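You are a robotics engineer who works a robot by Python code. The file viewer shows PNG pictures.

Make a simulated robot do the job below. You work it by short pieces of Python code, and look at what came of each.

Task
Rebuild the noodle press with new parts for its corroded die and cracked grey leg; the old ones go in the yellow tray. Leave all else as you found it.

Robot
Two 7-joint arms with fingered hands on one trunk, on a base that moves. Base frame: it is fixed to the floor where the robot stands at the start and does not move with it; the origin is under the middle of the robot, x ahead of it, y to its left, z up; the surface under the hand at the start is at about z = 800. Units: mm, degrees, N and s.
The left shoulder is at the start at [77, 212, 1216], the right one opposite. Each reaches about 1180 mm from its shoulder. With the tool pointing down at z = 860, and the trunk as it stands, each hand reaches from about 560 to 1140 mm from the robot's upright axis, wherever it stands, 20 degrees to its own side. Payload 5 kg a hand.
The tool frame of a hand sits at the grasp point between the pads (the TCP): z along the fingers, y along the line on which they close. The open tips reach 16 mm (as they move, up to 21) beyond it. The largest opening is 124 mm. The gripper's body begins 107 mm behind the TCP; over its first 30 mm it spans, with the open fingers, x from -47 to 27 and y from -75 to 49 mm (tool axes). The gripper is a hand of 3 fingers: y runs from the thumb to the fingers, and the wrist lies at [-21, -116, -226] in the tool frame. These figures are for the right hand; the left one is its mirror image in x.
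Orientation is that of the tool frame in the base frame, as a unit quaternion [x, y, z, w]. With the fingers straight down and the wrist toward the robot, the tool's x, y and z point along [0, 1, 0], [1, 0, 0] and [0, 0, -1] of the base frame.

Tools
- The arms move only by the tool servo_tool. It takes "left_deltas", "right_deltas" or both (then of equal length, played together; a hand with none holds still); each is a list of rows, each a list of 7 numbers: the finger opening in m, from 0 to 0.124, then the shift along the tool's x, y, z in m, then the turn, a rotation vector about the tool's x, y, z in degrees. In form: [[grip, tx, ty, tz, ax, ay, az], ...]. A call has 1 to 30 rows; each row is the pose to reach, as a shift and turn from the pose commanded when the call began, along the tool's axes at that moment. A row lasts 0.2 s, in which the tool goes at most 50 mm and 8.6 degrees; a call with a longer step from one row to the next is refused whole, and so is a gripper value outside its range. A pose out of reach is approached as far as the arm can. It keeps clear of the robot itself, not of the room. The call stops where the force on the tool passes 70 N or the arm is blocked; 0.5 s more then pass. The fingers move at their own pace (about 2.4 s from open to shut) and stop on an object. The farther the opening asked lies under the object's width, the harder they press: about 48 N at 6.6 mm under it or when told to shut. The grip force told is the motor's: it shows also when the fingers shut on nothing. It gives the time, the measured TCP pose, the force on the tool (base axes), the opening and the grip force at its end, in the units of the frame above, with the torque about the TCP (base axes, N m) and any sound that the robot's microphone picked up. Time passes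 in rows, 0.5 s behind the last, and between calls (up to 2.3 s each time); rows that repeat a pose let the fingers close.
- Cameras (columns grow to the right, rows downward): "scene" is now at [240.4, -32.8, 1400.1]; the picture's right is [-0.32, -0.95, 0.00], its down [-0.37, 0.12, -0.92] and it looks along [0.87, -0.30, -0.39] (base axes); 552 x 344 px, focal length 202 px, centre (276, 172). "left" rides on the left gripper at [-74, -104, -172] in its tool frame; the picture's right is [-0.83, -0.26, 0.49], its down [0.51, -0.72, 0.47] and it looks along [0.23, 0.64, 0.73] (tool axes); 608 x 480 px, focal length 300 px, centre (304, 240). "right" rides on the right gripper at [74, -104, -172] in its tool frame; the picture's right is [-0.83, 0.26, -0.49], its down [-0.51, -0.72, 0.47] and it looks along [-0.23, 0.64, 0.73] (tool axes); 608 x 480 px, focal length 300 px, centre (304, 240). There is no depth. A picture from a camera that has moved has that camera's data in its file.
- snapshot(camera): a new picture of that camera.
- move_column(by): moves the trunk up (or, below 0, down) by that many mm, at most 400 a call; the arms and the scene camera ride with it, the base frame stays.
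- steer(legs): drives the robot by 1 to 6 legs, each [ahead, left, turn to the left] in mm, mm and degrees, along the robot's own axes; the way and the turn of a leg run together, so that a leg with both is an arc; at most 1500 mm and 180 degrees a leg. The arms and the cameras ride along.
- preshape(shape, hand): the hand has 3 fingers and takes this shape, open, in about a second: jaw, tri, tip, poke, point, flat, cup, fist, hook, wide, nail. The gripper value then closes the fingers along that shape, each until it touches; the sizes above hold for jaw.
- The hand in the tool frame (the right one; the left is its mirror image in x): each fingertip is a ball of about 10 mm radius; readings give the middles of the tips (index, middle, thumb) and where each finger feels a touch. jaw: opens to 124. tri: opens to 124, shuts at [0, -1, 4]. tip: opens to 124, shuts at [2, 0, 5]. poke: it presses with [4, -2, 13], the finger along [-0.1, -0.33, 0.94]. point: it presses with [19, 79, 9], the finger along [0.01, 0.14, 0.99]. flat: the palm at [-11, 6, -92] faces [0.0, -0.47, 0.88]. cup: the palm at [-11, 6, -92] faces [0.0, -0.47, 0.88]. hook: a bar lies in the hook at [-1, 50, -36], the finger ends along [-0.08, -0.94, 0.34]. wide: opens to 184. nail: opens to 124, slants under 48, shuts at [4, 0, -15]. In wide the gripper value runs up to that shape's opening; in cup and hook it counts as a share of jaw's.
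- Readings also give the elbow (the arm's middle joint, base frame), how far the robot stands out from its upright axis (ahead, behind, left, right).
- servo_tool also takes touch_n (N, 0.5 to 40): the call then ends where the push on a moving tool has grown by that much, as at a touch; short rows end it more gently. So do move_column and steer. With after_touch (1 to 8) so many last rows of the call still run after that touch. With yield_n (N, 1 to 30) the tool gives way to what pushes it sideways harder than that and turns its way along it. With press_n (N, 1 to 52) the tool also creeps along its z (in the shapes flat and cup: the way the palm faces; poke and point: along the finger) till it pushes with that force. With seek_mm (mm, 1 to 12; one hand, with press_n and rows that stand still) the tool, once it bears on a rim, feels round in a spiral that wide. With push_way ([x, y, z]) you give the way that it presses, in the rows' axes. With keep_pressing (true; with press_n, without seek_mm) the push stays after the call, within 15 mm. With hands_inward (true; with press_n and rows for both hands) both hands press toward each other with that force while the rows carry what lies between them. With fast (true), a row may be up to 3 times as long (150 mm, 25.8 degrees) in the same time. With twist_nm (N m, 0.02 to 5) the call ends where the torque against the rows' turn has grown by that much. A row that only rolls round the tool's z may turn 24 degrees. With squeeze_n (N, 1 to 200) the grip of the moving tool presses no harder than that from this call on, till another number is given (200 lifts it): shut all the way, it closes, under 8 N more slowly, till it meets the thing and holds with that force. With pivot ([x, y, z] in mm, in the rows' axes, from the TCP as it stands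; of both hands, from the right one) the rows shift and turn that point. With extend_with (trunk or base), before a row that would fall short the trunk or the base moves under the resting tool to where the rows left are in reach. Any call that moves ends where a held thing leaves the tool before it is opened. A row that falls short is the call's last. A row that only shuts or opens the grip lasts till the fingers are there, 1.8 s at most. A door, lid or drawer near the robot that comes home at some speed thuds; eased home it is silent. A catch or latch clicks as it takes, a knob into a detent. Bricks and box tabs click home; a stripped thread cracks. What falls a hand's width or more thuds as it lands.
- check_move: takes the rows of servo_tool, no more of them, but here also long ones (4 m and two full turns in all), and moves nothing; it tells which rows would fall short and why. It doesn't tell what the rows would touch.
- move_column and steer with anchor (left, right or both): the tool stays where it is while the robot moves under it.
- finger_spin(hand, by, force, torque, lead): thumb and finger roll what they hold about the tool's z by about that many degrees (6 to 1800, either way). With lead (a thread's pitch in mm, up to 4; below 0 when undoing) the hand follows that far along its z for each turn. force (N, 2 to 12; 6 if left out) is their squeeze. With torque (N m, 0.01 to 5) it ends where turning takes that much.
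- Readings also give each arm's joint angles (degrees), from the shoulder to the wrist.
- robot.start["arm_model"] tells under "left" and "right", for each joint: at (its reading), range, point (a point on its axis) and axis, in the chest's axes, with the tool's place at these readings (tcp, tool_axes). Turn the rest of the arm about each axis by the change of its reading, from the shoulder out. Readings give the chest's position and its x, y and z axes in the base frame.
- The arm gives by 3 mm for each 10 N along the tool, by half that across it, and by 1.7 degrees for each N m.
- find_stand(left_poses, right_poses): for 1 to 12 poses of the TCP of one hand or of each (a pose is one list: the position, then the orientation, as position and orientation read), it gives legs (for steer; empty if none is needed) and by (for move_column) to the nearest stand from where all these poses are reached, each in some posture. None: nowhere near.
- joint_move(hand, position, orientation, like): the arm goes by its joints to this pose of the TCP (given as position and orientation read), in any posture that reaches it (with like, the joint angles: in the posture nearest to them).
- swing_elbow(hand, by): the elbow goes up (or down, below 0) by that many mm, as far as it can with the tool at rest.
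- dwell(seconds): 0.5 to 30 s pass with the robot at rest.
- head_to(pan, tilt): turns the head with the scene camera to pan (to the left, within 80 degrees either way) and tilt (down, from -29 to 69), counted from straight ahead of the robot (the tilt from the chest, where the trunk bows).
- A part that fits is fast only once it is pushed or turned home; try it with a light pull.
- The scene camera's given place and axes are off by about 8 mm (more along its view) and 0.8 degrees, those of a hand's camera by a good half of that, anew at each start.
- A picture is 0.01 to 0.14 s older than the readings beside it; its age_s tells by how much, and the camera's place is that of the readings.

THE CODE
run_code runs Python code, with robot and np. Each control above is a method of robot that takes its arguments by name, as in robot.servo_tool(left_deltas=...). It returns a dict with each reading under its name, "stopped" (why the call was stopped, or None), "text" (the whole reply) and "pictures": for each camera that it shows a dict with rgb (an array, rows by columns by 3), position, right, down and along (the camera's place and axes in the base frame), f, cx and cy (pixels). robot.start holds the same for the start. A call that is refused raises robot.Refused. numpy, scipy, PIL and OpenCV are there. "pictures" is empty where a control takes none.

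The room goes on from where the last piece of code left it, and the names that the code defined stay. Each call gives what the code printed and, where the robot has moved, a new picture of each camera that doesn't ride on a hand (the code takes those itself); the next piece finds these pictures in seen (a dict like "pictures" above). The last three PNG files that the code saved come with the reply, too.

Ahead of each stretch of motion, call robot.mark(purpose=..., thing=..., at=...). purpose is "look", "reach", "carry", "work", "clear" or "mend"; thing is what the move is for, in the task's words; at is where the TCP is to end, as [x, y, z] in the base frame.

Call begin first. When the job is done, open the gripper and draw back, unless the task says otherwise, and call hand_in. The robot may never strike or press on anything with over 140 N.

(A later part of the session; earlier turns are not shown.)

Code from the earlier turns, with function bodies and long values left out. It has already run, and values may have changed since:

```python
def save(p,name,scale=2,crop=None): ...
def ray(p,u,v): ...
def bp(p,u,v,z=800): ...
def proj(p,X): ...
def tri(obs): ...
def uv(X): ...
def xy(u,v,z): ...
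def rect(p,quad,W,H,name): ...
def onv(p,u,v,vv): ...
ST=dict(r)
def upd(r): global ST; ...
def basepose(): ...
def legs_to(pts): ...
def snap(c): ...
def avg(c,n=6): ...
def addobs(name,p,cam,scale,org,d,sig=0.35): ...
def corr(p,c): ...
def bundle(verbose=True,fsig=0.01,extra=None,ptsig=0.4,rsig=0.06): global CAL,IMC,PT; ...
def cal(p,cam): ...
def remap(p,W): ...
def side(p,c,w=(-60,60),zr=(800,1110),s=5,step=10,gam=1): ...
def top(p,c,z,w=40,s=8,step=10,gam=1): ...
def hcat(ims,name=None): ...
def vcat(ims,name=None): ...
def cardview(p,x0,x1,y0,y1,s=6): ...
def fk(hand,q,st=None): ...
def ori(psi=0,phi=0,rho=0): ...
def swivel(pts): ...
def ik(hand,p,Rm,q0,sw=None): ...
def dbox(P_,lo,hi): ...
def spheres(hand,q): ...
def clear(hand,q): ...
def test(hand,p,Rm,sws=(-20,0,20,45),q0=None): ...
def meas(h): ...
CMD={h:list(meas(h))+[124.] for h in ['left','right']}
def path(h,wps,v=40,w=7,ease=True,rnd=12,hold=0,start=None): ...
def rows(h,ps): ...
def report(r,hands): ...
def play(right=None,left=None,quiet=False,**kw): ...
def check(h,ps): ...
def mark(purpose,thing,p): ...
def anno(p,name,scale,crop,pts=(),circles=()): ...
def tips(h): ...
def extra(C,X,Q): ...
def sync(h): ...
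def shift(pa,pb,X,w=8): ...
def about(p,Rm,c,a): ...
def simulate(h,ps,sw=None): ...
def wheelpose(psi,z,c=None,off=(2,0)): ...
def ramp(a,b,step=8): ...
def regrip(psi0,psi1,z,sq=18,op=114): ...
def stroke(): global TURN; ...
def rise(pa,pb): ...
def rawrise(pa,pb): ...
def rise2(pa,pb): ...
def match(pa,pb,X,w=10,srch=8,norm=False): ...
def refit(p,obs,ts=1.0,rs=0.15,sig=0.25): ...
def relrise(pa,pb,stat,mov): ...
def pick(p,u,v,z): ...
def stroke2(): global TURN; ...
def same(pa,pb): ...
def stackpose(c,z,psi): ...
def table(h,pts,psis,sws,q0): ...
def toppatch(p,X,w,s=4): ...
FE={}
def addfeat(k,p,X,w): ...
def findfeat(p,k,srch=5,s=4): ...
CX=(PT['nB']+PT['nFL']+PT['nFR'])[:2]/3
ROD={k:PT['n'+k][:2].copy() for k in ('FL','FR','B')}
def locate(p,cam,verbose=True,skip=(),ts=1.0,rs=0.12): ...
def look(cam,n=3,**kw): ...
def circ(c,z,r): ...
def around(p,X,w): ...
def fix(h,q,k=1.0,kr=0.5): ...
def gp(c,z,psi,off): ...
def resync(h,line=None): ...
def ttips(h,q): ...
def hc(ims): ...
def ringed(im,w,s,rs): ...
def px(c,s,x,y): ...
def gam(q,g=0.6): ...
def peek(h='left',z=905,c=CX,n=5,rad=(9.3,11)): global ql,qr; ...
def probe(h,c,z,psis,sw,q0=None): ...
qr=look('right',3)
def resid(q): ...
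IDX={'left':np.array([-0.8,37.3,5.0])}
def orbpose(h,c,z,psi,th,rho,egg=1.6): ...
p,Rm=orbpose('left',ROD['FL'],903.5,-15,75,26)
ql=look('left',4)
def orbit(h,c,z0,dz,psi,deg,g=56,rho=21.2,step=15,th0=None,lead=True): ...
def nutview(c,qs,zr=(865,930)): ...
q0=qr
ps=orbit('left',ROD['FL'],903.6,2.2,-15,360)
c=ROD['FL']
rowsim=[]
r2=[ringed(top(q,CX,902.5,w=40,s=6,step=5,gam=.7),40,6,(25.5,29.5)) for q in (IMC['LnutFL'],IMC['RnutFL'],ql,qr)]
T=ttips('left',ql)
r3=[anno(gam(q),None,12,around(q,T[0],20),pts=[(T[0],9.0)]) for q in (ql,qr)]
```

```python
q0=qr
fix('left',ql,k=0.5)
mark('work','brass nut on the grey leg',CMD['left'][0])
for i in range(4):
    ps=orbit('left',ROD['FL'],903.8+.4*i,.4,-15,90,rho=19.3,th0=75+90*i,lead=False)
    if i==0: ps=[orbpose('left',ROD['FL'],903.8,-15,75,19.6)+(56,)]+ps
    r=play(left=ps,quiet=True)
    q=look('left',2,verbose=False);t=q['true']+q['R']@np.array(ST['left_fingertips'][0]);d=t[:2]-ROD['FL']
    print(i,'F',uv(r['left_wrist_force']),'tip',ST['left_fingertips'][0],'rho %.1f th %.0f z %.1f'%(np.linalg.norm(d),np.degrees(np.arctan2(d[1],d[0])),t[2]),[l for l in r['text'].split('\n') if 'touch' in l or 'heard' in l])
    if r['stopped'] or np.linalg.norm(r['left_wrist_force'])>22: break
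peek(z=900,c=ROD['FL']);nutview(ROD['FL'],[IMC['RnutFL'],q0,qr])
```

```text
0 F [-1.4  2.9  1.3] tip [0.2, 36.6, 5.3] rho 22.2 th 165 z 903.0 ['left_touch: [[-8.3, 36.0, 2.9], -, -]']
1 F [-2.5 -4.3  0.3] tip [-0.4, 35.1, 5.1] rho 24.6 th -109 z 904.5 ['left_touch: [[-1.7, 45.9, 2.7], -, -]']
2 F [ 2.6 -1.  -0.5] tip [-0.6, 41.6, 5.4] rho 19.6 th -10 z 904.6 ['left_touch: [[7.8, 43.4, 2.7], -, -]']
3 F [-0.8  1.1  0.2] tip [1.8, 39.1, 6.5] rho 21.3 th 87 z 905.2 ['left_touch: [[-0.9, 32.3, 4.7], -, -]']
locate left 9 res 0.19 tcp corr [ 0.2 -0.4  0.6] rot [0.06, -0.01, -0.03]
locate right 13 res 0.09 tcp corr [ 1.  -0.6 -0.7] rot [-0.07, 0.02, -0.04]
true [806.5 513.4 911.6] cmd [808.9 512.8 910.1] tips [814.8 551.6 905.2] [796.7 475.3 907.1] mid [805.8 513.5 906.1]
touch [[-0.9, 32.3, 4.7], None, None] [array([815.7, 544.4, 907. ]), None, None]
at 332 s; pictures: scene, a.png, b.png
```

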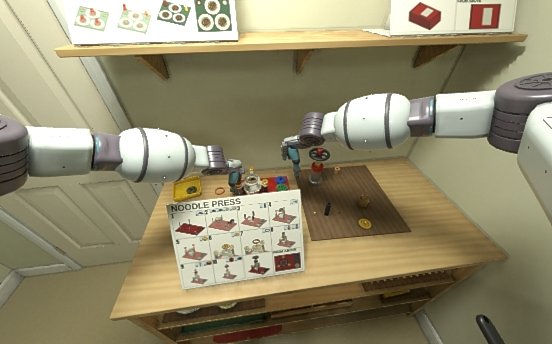

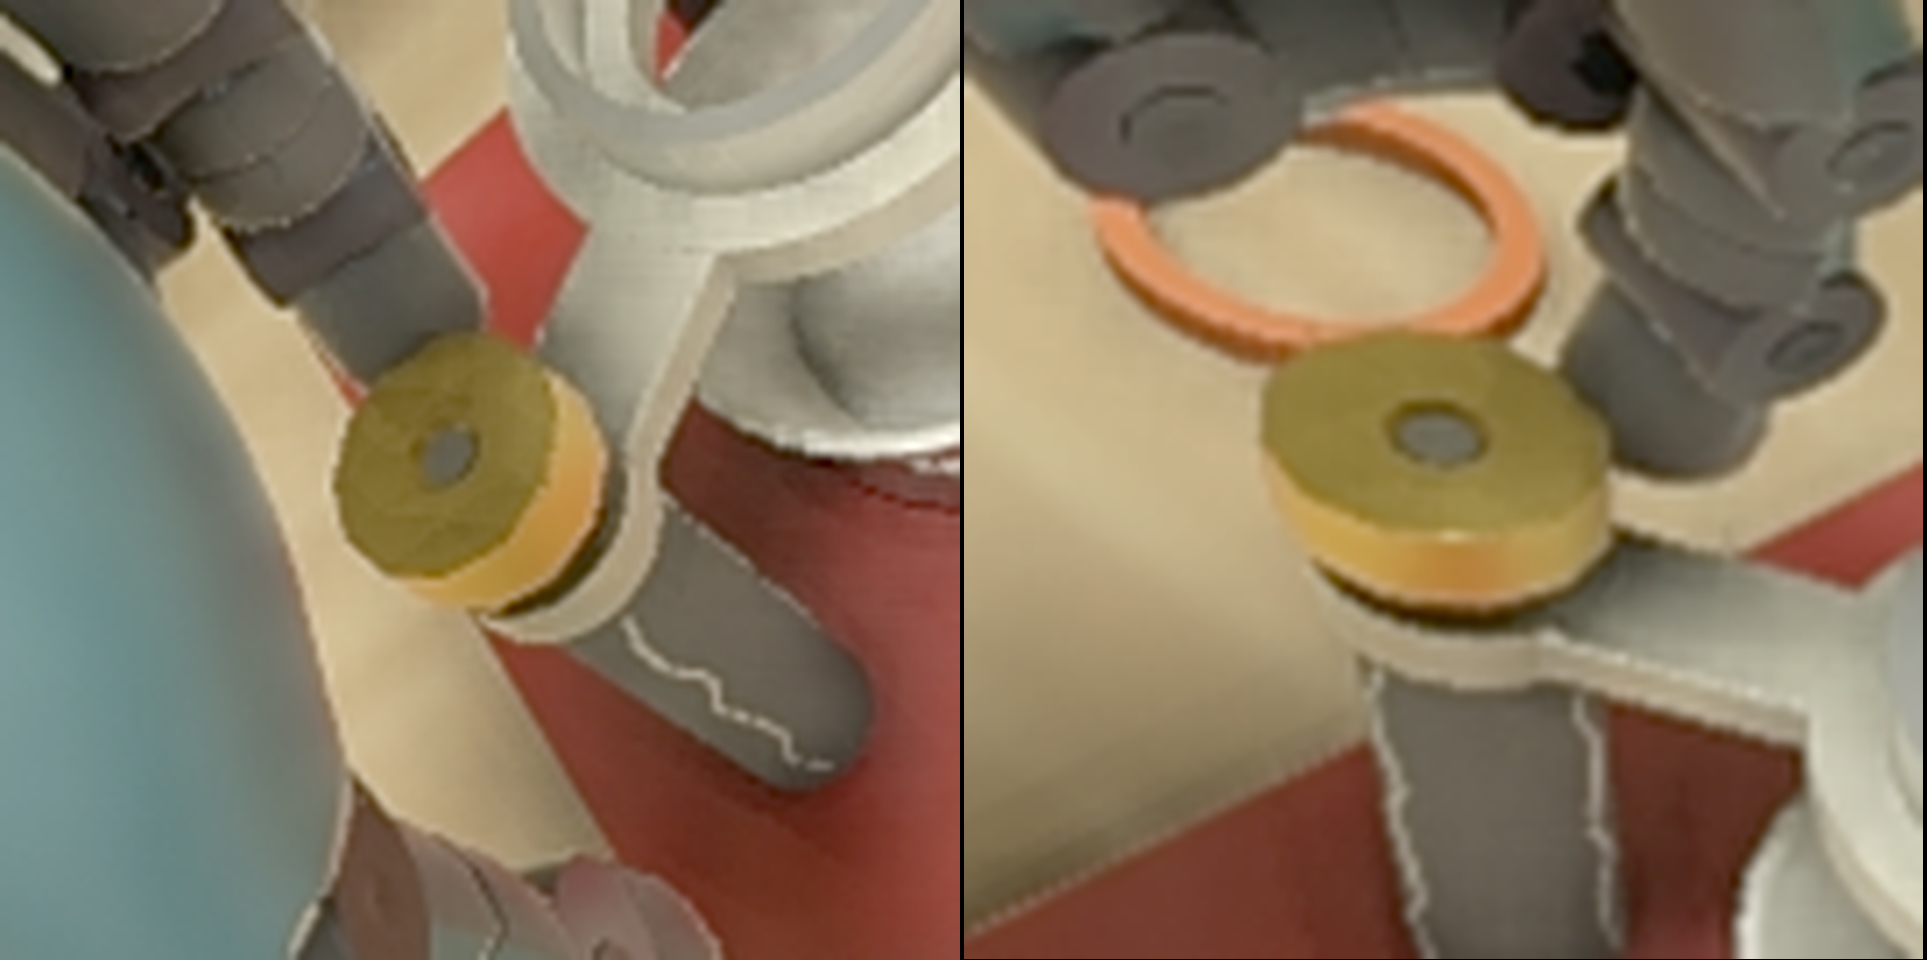

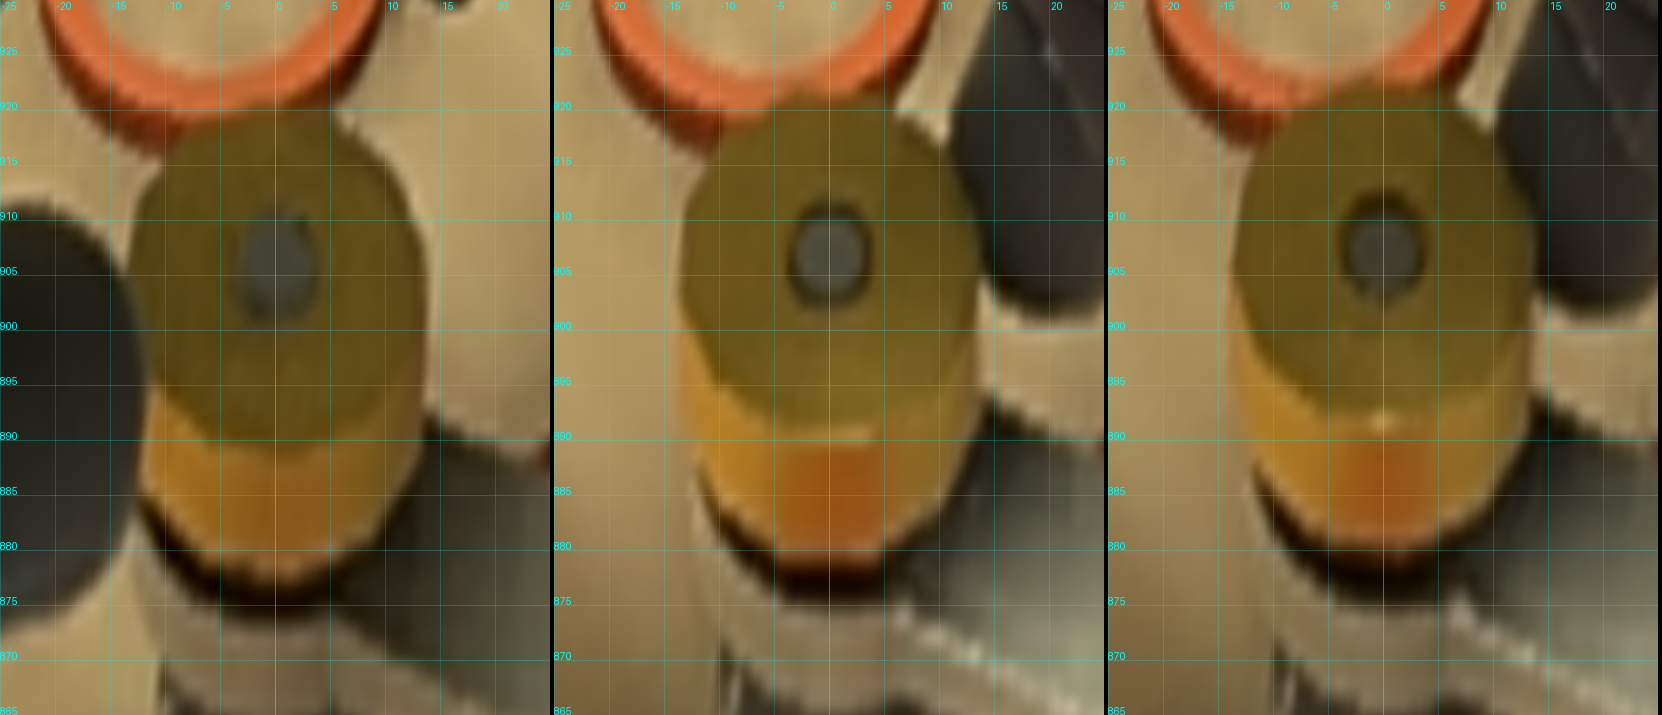

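```python
q0=qr
ps=[orbpose('left',ROD['FL'],905,-15,80,17.5)+(56,)]+orbit('left',ROD['FL'],905,1.0,-15,355,rho=16.8,th0=80,lead=False)
mark('work','brass nut on the grey leg',ps[-1][0])
r=play(left=ps)
peek(z=900,c=ROD['FL']);nutview(ROD['FL'],[IMC['RnutFL'],q0,qr])
```

```text
t 337.9 stopped None
  > left_touch: [[1.7, 33.9, 4.8], -, -]
  > left joints allow a turn about the tool's z of: [20.0, -160.0]
left pos [809.2 510.8 910.6] -cmd [ 0.9  0.3 -0.1] rot [0.13, -0.09, -0.13] F [ 2.2  2.9 -0.1] T [0.0, -0.02, -0.08] gap 57.3 grip 0.0
   tips [[0.3, 39.1, 4.5], [12.4, -3.9, -56.9], [-0.3, -39.3, 4.5]] q [98, 30, -121, 87, 51, -37, 71] sw 24 {'card': 46, 'shelf': 195, 'brk': 239, 'wall': 161, 'low': 974} chest [ 882.5 -281.8 1377.9]
locate left 9 res 0.22 tcp corr [ 1.  -1.5 -0.4] rot [0.0, 0.02, -0.03]
locate right 12 res 0.09 tcp corr [ 0.7 -0.1  0.3] rot [-0.03, 0.04, -0.1]
true [810.2 509.3 910.2] cmd [808.3 510.4 910.7] tips [820.1 547.1 905.8] [800.2 471.3 905.6] mid [810.2 509.2 905.7]
touch [[1.7, 33.9, 4.8], None, None] [array([817.4, 542.5, 905.5]), None, None]
at 338 s; pictures: scene, a.png, b.png
```

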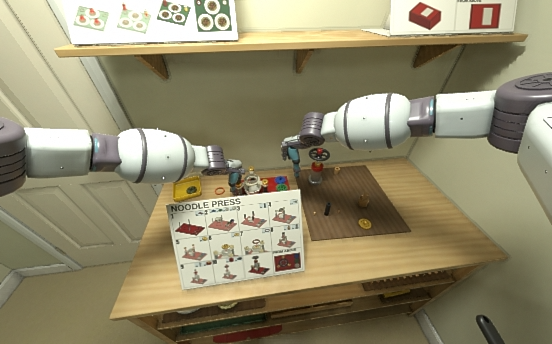

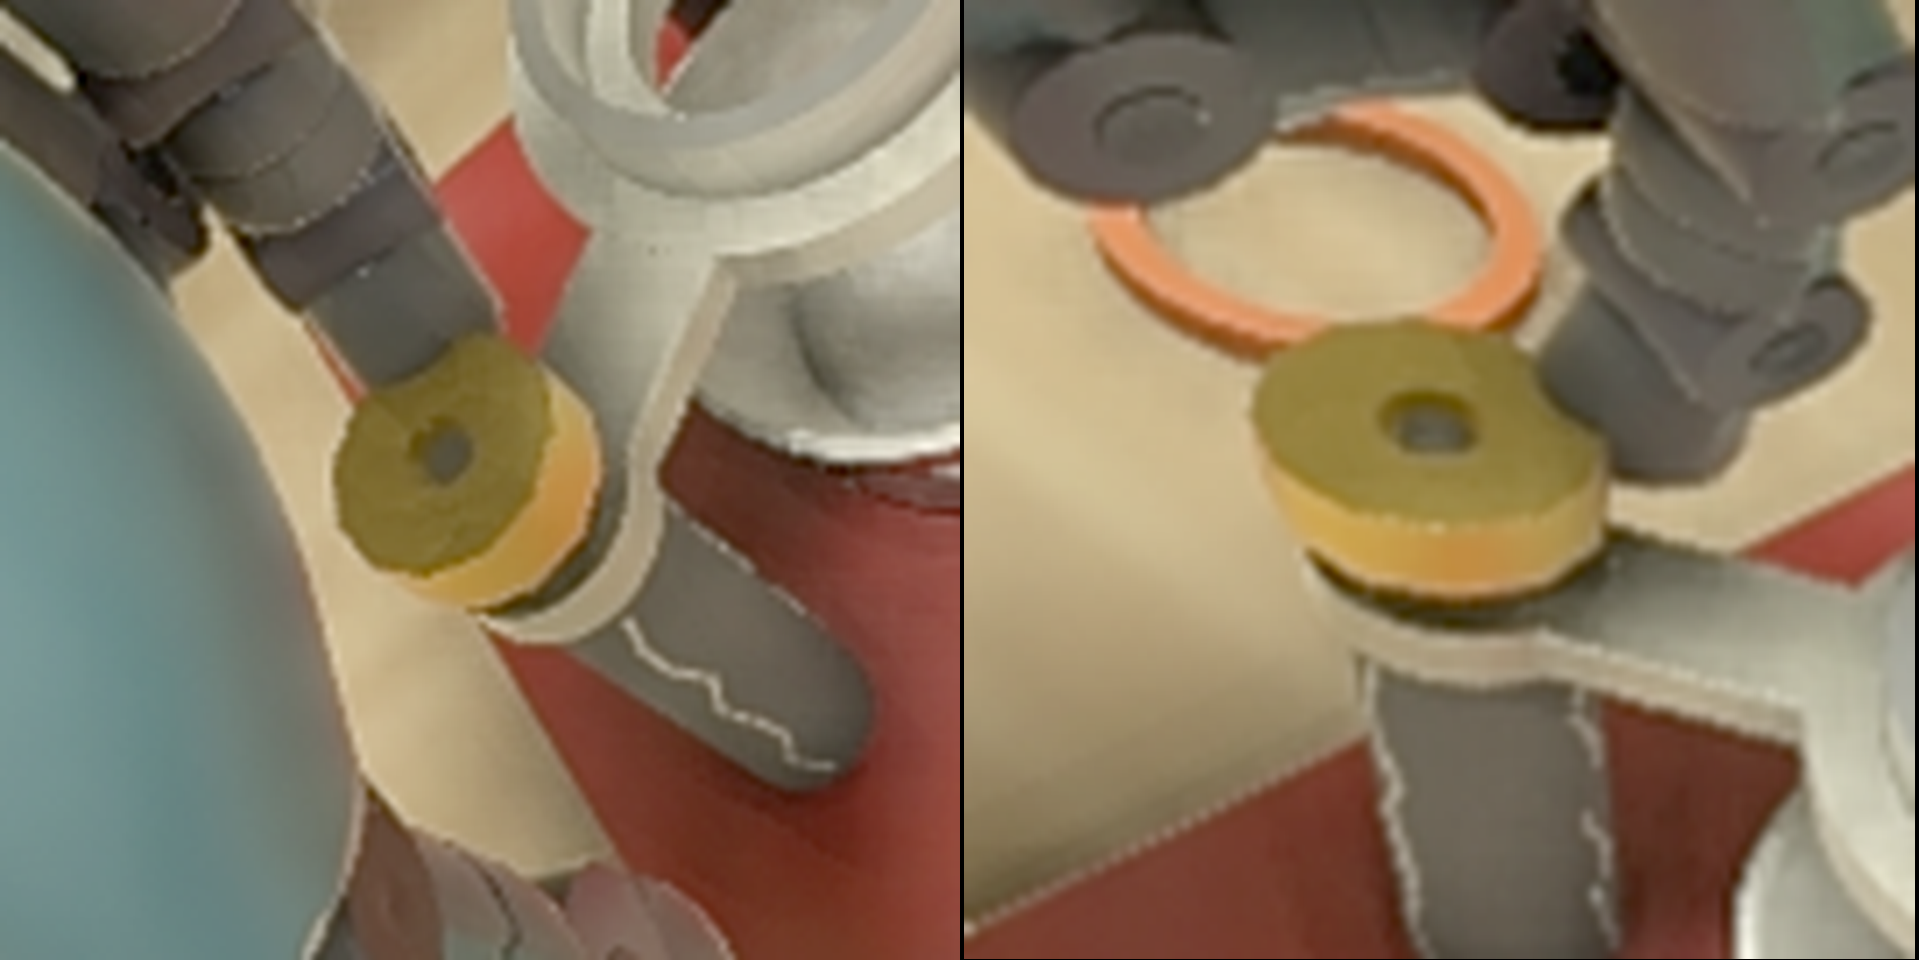

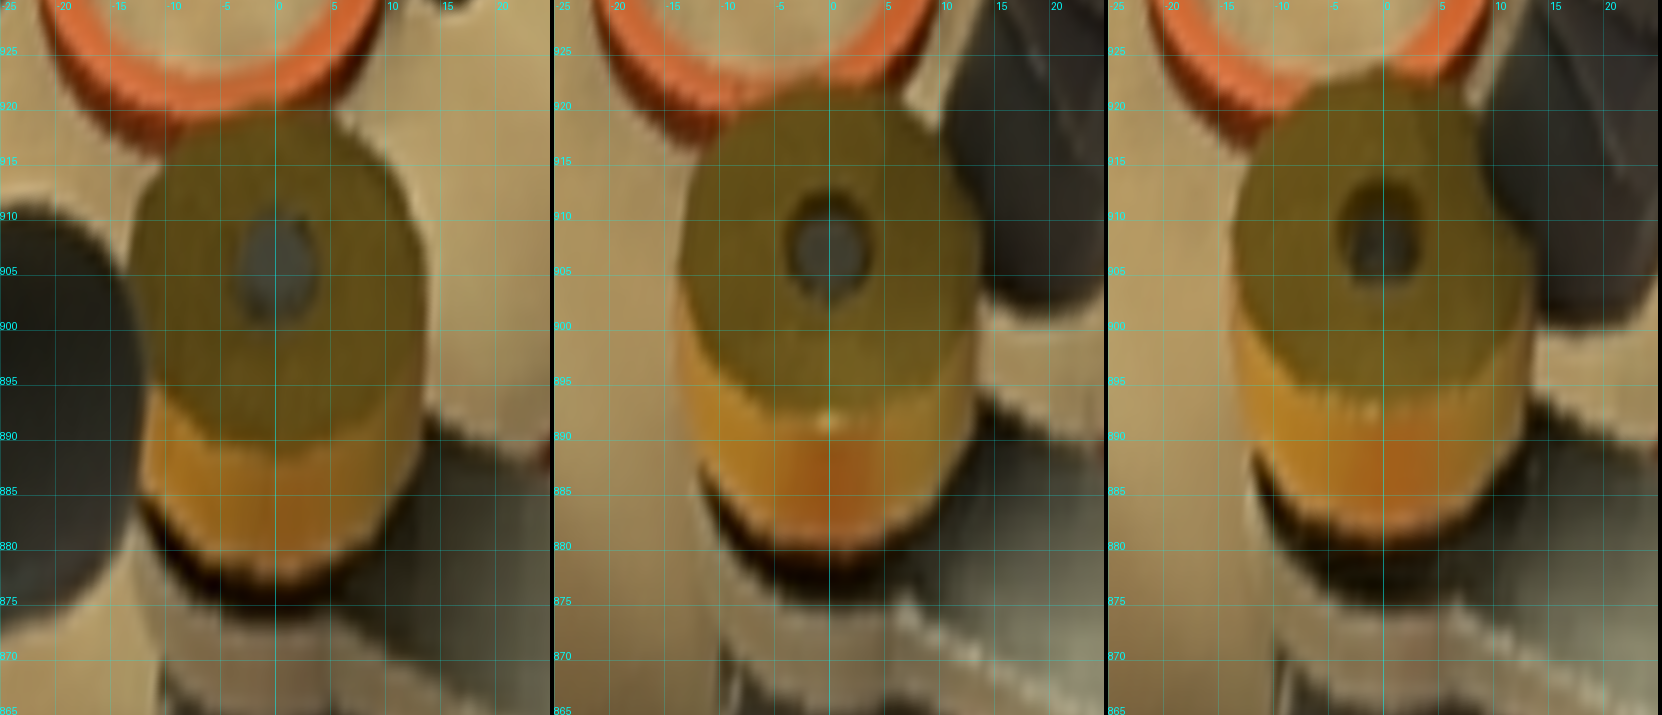

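```python
IMC['RnutFLup']=qr
CMD['left'][0]=CMD['left'][0]+0.5*(ql['true']-CMD['left'][0])
TOFF=(-1.0,-0.3)
pg,Rg=gp(ROD['FL'],907.6,-15,TOFF)
mark('reach','brass nut on the grey leg',pg)
r=play(left=path('left',[(pg,Rg,36,7)])+[(pg,Rg,0)]*3,squeeze_n=7)
peek(z=903,c=ROD['FL']);IMC['LnutFLheld']=ql
p,Rm=CMD['left'][:2]
mark('work','brass nut on the grey leg',p+[0,0,6])
r=play(left=path('left',[(p+[0,0,6],Rm,0)],v=1.5),touch_n=3.5)
if r['stopped']: resync('left')
peek(z=903,c=ROD['FL']);nutview(ROD['FL'],[IMC['RnutFL'],IMC['RnutFLup'],qr])
```

```text
t 340.5 stopped None
  > left_mean force: [0.21, 0.24, 0.39]
  > left_touch: [[-0.8, 14.0, 4.5], -, [-2.0, -13.7, 3.0]]
  > right_mean force: [-0.06, -0.04, 0.06]
  > left joints allow a turn about the tool's z of: [20.0, -140.0]
left pos [810.7 531.6 907.2] -cmd [-2.   0.7 -0.4] rot [0.11, 0.02, 0.13] F [0.3 0.7 1. ] T [0.02, 0.0, -0.01] gap 22.0 grip 6.3
   tips [[-1.8, 19.5, 4.6], [12.5, -4.9, -63.9], [0.5, -21.5, 3.1]] q [98, 28, -122, 83, 54, -35, 68] sw 26 {'card': 63, 'shelf': 187, 'brk': 229, 'wall': 140, 'low': 970} chest [ 882.2 -282.1 1377.9]
locate left 9 res 0.18 tcp corr [-0.  -0.6  0. ] rot [-0.01, 0.0, 0.01]
locate right 13 res 0.11 tcp corr [ 0.8 -0.1  0.2] rot [-0.02, 0.03, -0.1]
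true [810.7 531.  907.2] cmd [812.7 530.9 907.6] tips [817.4 549.4 902.7] [804.7 510.4 904.1] mid [811.1 529.9 903.4]
touch [[-0.8, 14.0, 4.5], None, [-2.0, -13.7, 3.0]] [array([815.1, 544.3, 902.8]), None, array([809.1, 517.3, 904.2])]
t 341.8 stopped stopped in row 4 (left hand): the force on the tool changed by as much as was asked; the commanded pose now lies on the row's line, as far along as the tool got
  > left_touch: [[-0.4, 12.7, 4.9], -, [-1.5, -13.3, 2.5]]
  > left joints allow a turn about the tool's z of: [20.0, -140.0]
  > stopped in row 4 (left hand): the force on the tool changed by as much as was asked; the commanded pose now lies on the row's line, as far along as the tool got
left pos [810.4 531.6 907.6] -cmd [-2.3  0.7 -6. ] rot [0.11, 0.02, -0.02] F [ 0.2  0.2 -0.5] T [0.01, -0.02, 0.01] gap 21.7 grip 7.3
   tips [[-1.8, 19.5, 4.6], [12.2, -3.2, -71.6], [0.5, -21.5, 3.1]] q [98, 28, -122, 83, 54, -35, 68] sw 26 {'card': 63, 'shelf': 187, 'brk': 229, 'wall': 140, 'low': 971} chest [ 882.2 -282.  1377.9]
locate left 9 res 0.16 tcp corr [ 0.  -0.5  0.1] rot [-0.0, 0.0, 0.02]
locate right 13 res 0.08 tcp corr [ 0.8 -0.1  0.2] rot [-0.01, 0.03, -0.1]
true [810.5 531.1 907.7] cmd [812.7 530.9 907.6] tips [817.3 549.5 903.1] [804.4 510.4 904.6] mid [810.9 529.9 903.8]
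touch [[-0.4, 12.7, 4.9], None, [-1.5, -13.3, 2.5]] [array([814.2, 543.2, 902.8]), None, array([808.5, 517.8, 905.2])]
at 342 s; pictures: scene, a.png, b.png
```

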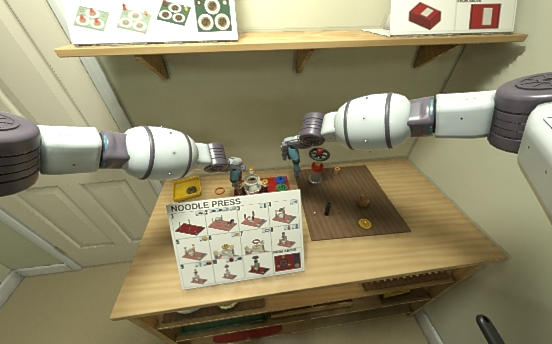

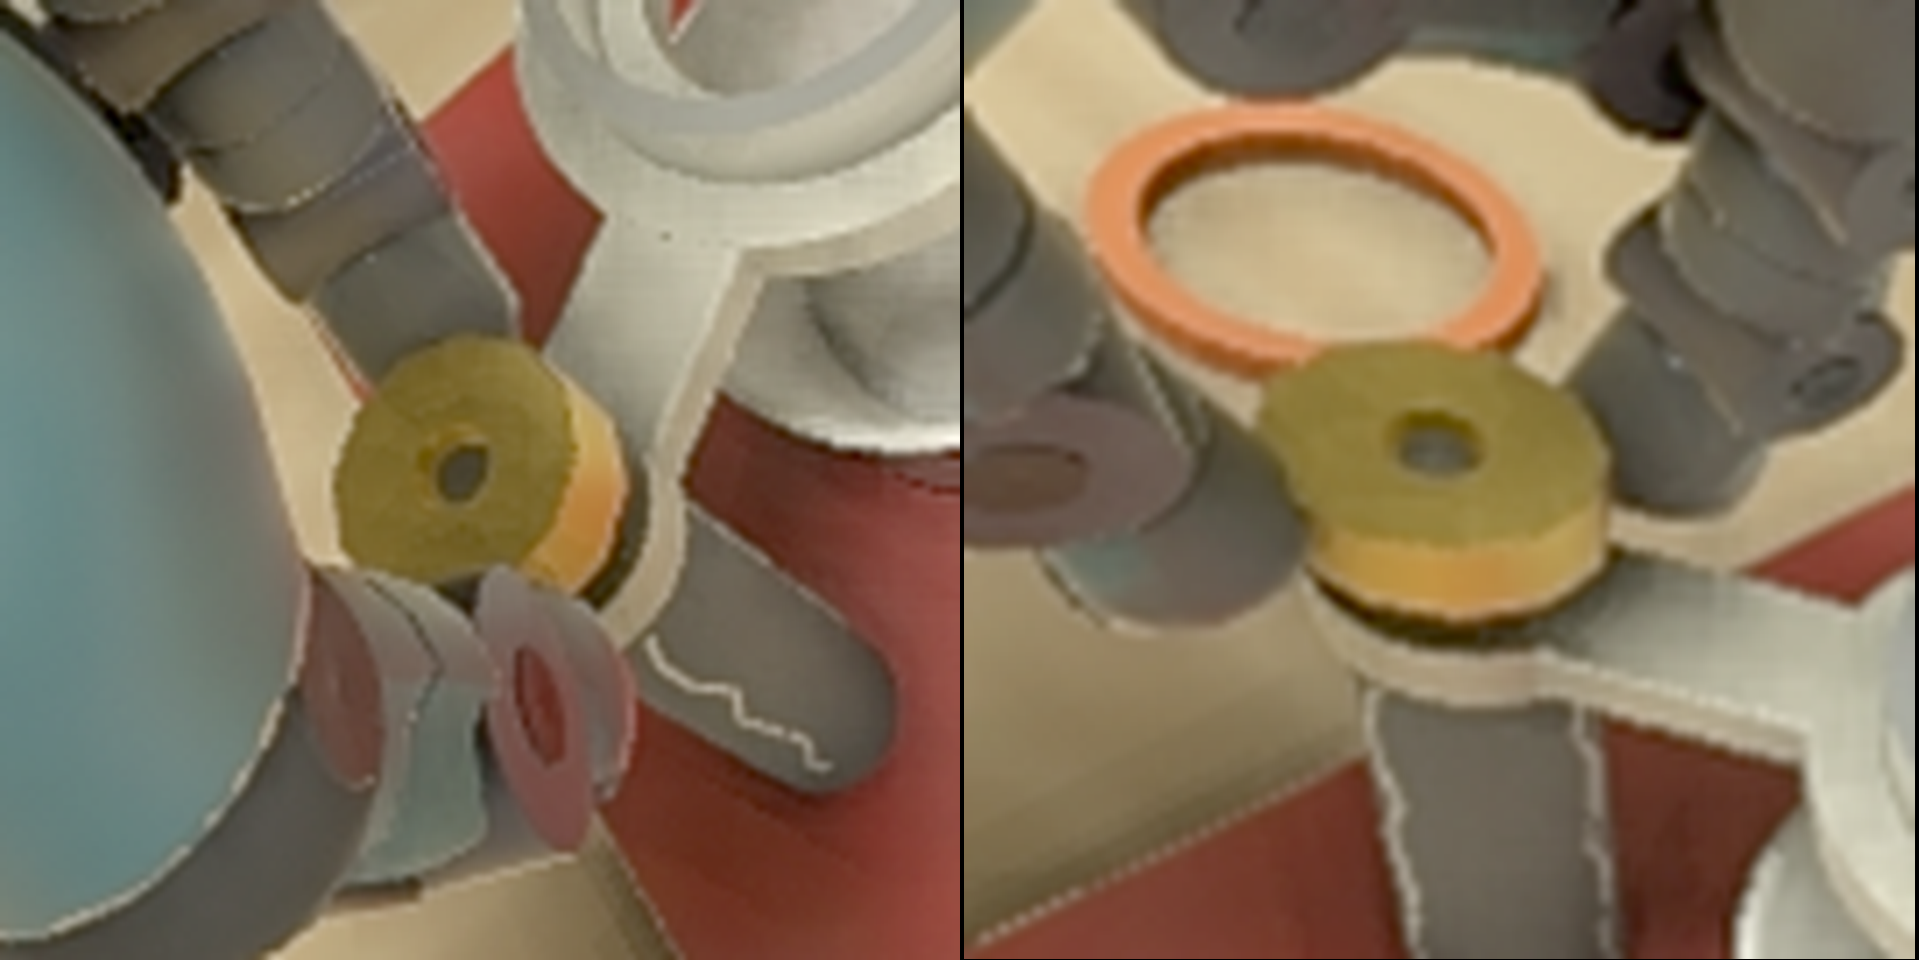

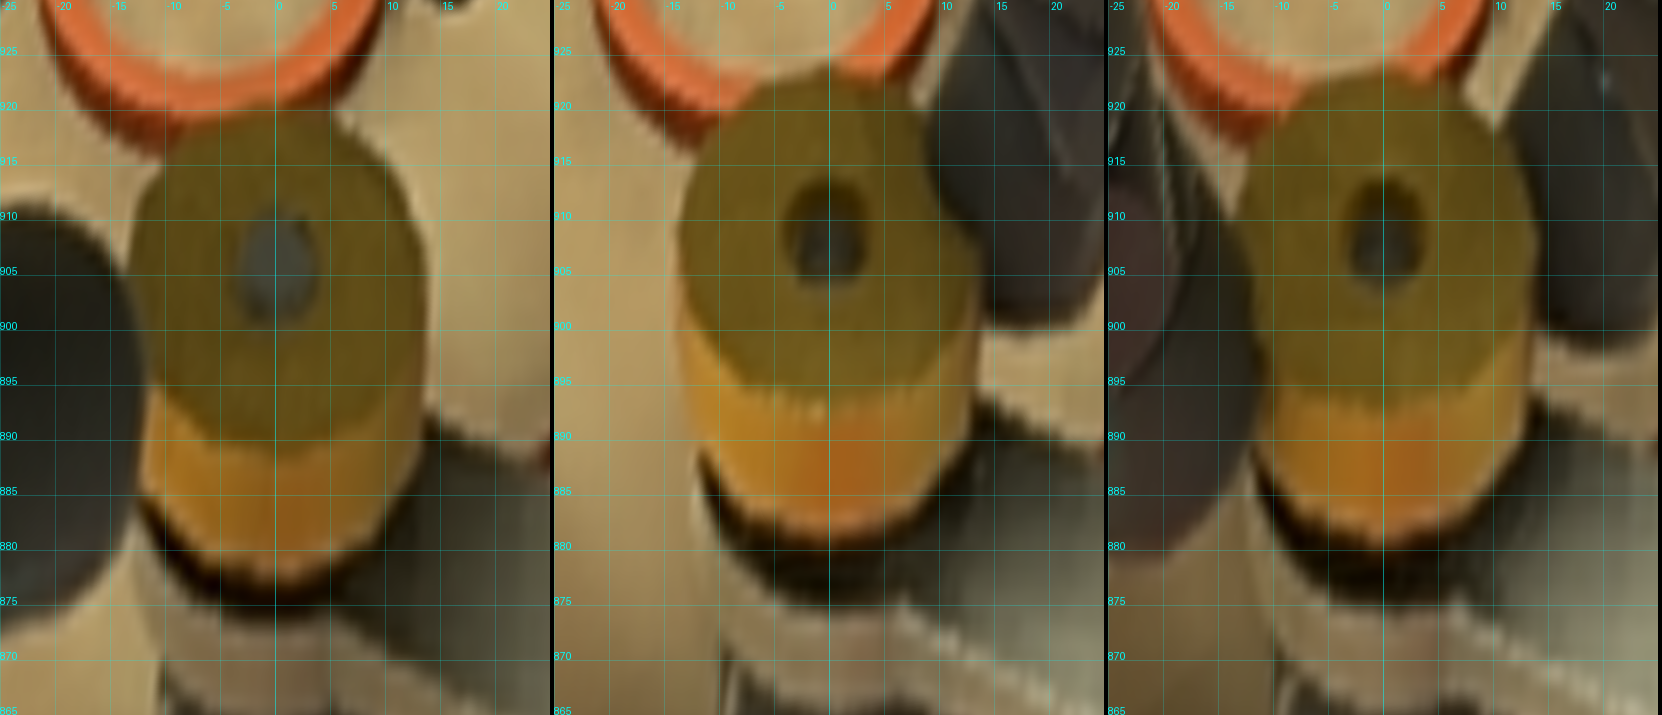

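```python
def nuttop(c,qs):
    """height of the nut's top face from the far edge of its bore"""
    return None
q0=qr
p,Rm=CMD['left'][:2]
p1,_=orbpose('left',ROD['FL'],904.5,-15,75,22)
ps=[(p,Rm,30),((p+p1)/2,Rm,44),(p1,Rm,56),orbpose('left',ROD['FL'],904.5,-15,75,18)+(56,)]+orbit('left',ROD['FL'],904.5,1.3,-15,360,rho=17.3,lead=False)
mark('work','brass nut on the grey leg',ps[-1][0])
r=play(left=ps,squeeze_n=15)
q1=look('right',4)
ps=orbit('left',ROD['FL'],905.8,1.3,-15,360,rho=17.3,lead=False)
r=play(left=ps)
peek(z=903,c=ROD['FL']);nutview(ROD['FL'],[q0,q1,qr])
```

```text
t 348.9 stopped None
  > left_touch: [[-0.9, 32.7, 4.6], -, -]
  > left joints allow a turn about the tool's z of: [20.0, -160.0]
left pos [806.8 512.4 910. ] -cmd [-1.6  1.4 -0.5] rot [0.11, 0.02, 0.13] F [ 0.9  2.5 -0.3] T [-0.01, 0.0, 0.0] gap 57.3 grip 0.0
   tips [[-0.5, 39.3, 4.2], [11.5, -3.4, -57.4], [-0.2, -38.0, 4.4]] q [98, 30, -122, 87, 51, -37, 71] sw 25 {'card': 49, 'shelf': 193, 'brk': 236, 'wall': 159, 'low': 976} chest [ 881.4 -281.8 1378.5]
locate right 13 res 0.06 tcp corr [ 0.7 -0.1  0.2] rot [-0.01, 0.03, -0.09]
t 354.2 stopped None
  > left_touch: [[-1.4, 33.1, 5.3], -, -]
  > left joints allow a turn about the tool's z of: [20.0, -160.0]
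left pos [807.4 511.9 912.4] -cmd [-1.   1.   0.6] rot [0.11, 0.02, 0.13] F [ 0.5  1.2 -0.2] T [0.03, -0.01, -0.01] gap 56.4 grip 0.0
   tips [[-0.5, 37.8, 5.3], [11.5, -3.4, -57.4], [-0.2, -38.0, 4.4]] q [98, 30, -121, 87, 51, -38, 70] sw 24 {'card': 49, 'shelf': 193, 'brk': 237, 'wall': 160, 'low': 978} chest [ 881.1 -282.1 1378.2]
locate left 9 res 0.16 tcp corr [-0.1  0.1  0.9] rot [0.05, -0.03, -0.01]
locate right 13 res 0.10 tcp corr [-0.7 -1.2  0.2] rot [-0.01, -0.04, -0.02]
true [807.3 512.  913.3] cmd [808.4 510.9 911.8] tips [817.5 548.4 908. ] [797.7 475.2 908.8] mid [807.6 511.8 908.4]
touch [[-1.4, 33.1, 5.3], None, None] [array([817.1, 543.6, 908. ]), None, None]
at 354 s; pictures: scene, a.png, b.png
```

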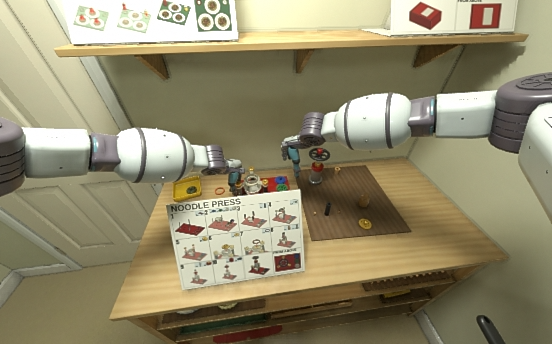

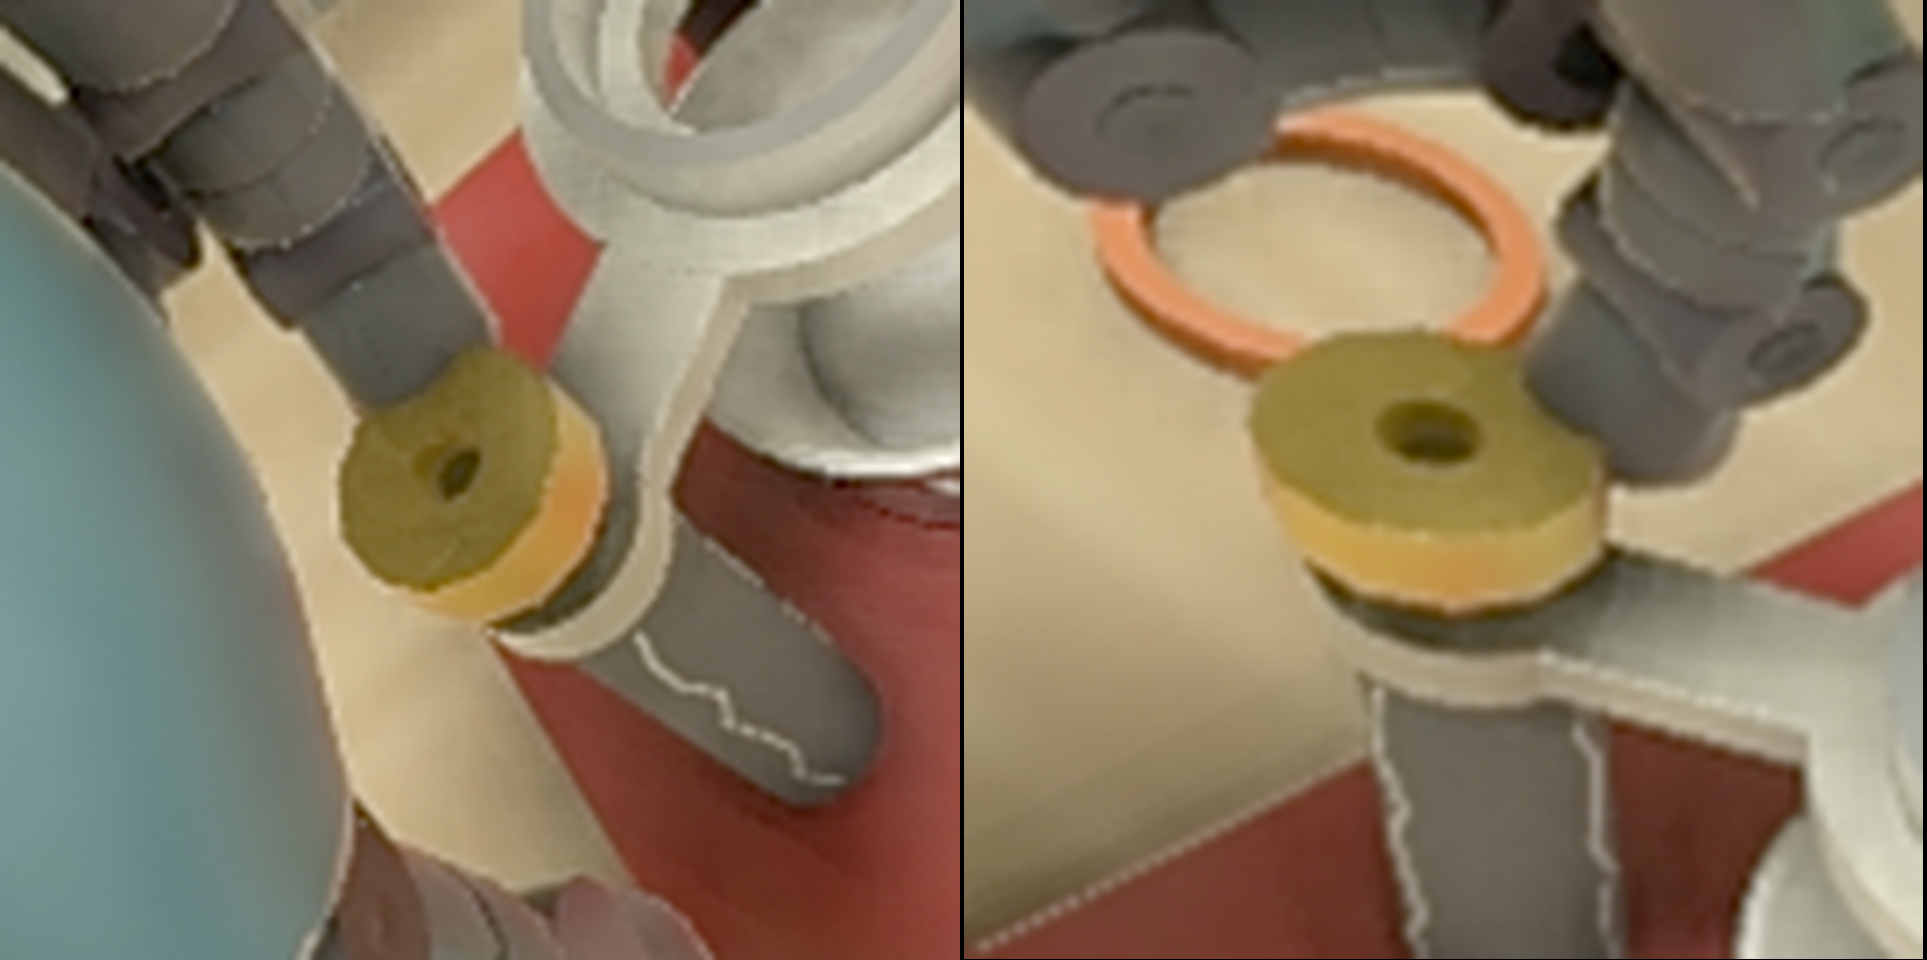

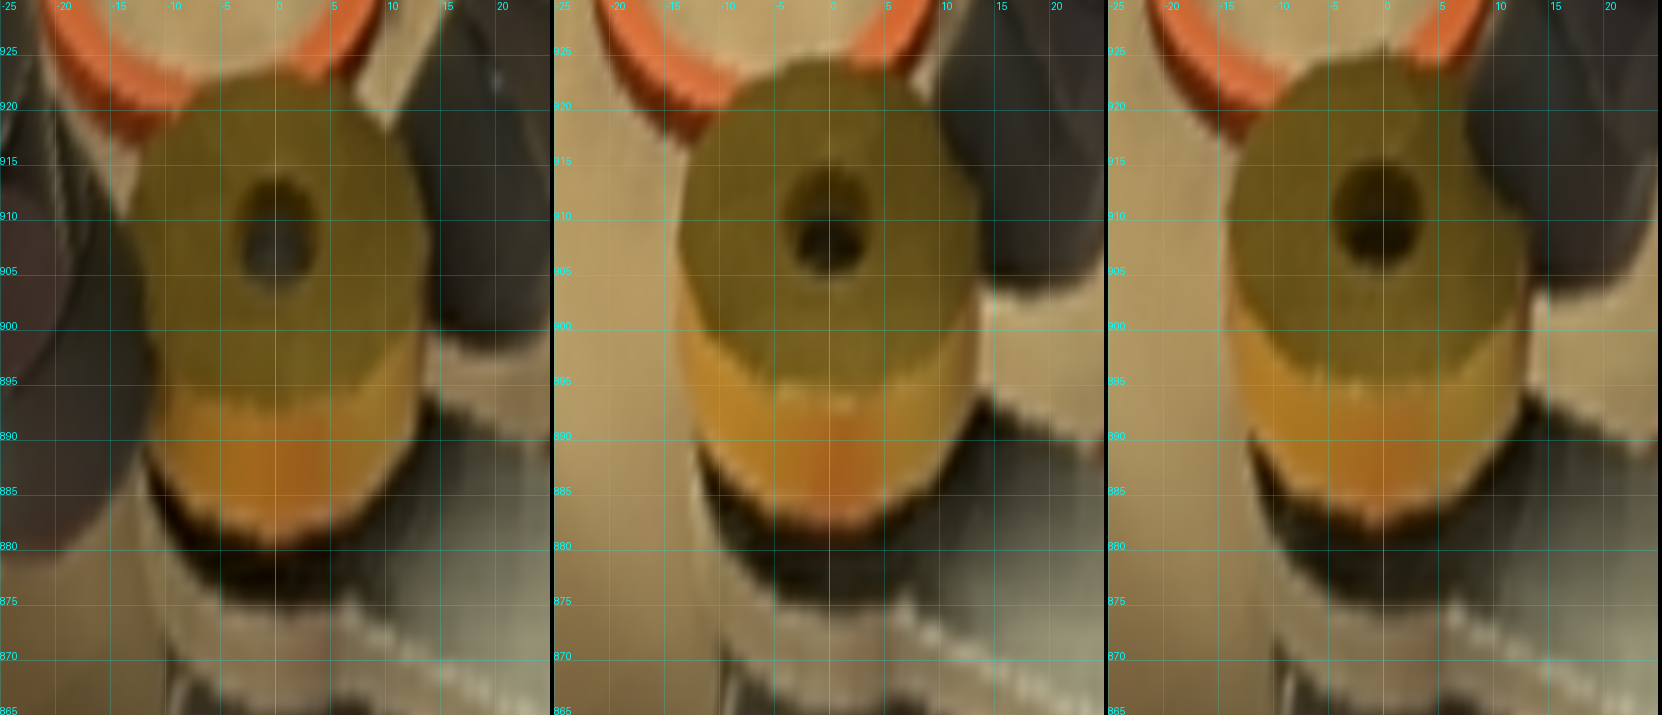

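```python
IMC['RnutFLup']=qr
CMD['left'][0]=CMD['left'][0]+0.5*(ql['true']-CMD['left'][0])
pg,Rg=gp(ROD['FL'],909.0,-15,TOFF)
mark('reach','brass nut on the grey leg',pg)
r=play(left=path('left',[(pg,Rg,36,7)])+[(pg,Rg,0)]*3,squeeze_n=7,quiet=True)
peek(z=903,c=ROD['FL']);IMC['LnutFLheld']=ql
p,Rm=CMD['left'][:2]
mark('carry','brass nut on the grey leg',p+[0,0,16])
r=play(left=path('left',[(p+[0,0,5],Rm,0,1.7),(p+[0,0,16],Rm,0,4)],rnd=0),touch_n=3.5)
if r['stopped']: resync('left')
peek(z=910,c=ROD['FL']);nutview(ROD['FL'],[IMC['RnutFL'],IMC['RnutFLup'],qr],zr=(875,945))
```

```text
locate left 10 res 0.20 tcp corr [-0.1  0.2  1.3] rot [0.05, -0.08, -0.02]
locate right 13 res 0.09 tcp corr [-0.7 -1.2  0.1] rot [-0.02, -0.03, -0.03]
true [810.6 531.3 911.1] cmd [812.7 530.9 909. ] tips [817.7 549.5 905.8] [805.  510.3 907.1] mid [811.3 529.9 906.4]
touch [[-2.5, 12.8, 4.8], None, [2.4, -13.6, 3.6]] [array([816.3, 543. , 906.3]), None, array([804.8, 518.8, 907.5])]
t 358.7 stopped None
  > left_touch: [[-2.6, 12.6, 5.9], -, [1.1, -14.5, 4.2]]
  > left joints allow a turn about the tool's z of: [20.0, -150.0]
left pos [812.4 530.2 925.7] -cmd [-0.3 -0.7  0.7] rot [0.11, 0.02, 0.13] F [ 0.5  0.1 -0.2] T [0.01, 0.02, -0.02] gap 20.2 grip 7.0
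   tips [[-2.2, 19.4, 5.4], [12.6, -3.4, -70.0], [0.0, -21.7, 4.0]] q [99, 28, -121, 84, 55, -37, 67] sw 25 {'card': 71, 'shelf': 178, 'brk': 222, 'wall': 142, 'low': 990} chest [ 881.7 -284.  1379. ]
locate left 9 res 0.24 tcp corr [ 0.2  0.4 -0.5] rot [0.03, -0.03, 0.02]
locate right 13 res 0.13 tcp corr [-0.7 -1.2  0.2] rot [-0.02, -0.03, -0.02]
true [812.6 530.6 925.2] cmd [812.7 530.9 925. ] tips [819.7 548.8 919.9] [807.  509.6 921.2] mid [813.4 529.2 920.5]
touch [[-2.6, 12.6, 5.9], None, [1.1, -14.5, 4.2]] [array([818.4, 542.1, 919.4]), None, array([807.8, 516.9, 921. ])]
at 359 s; pictures: scene, a.png, b.png
```

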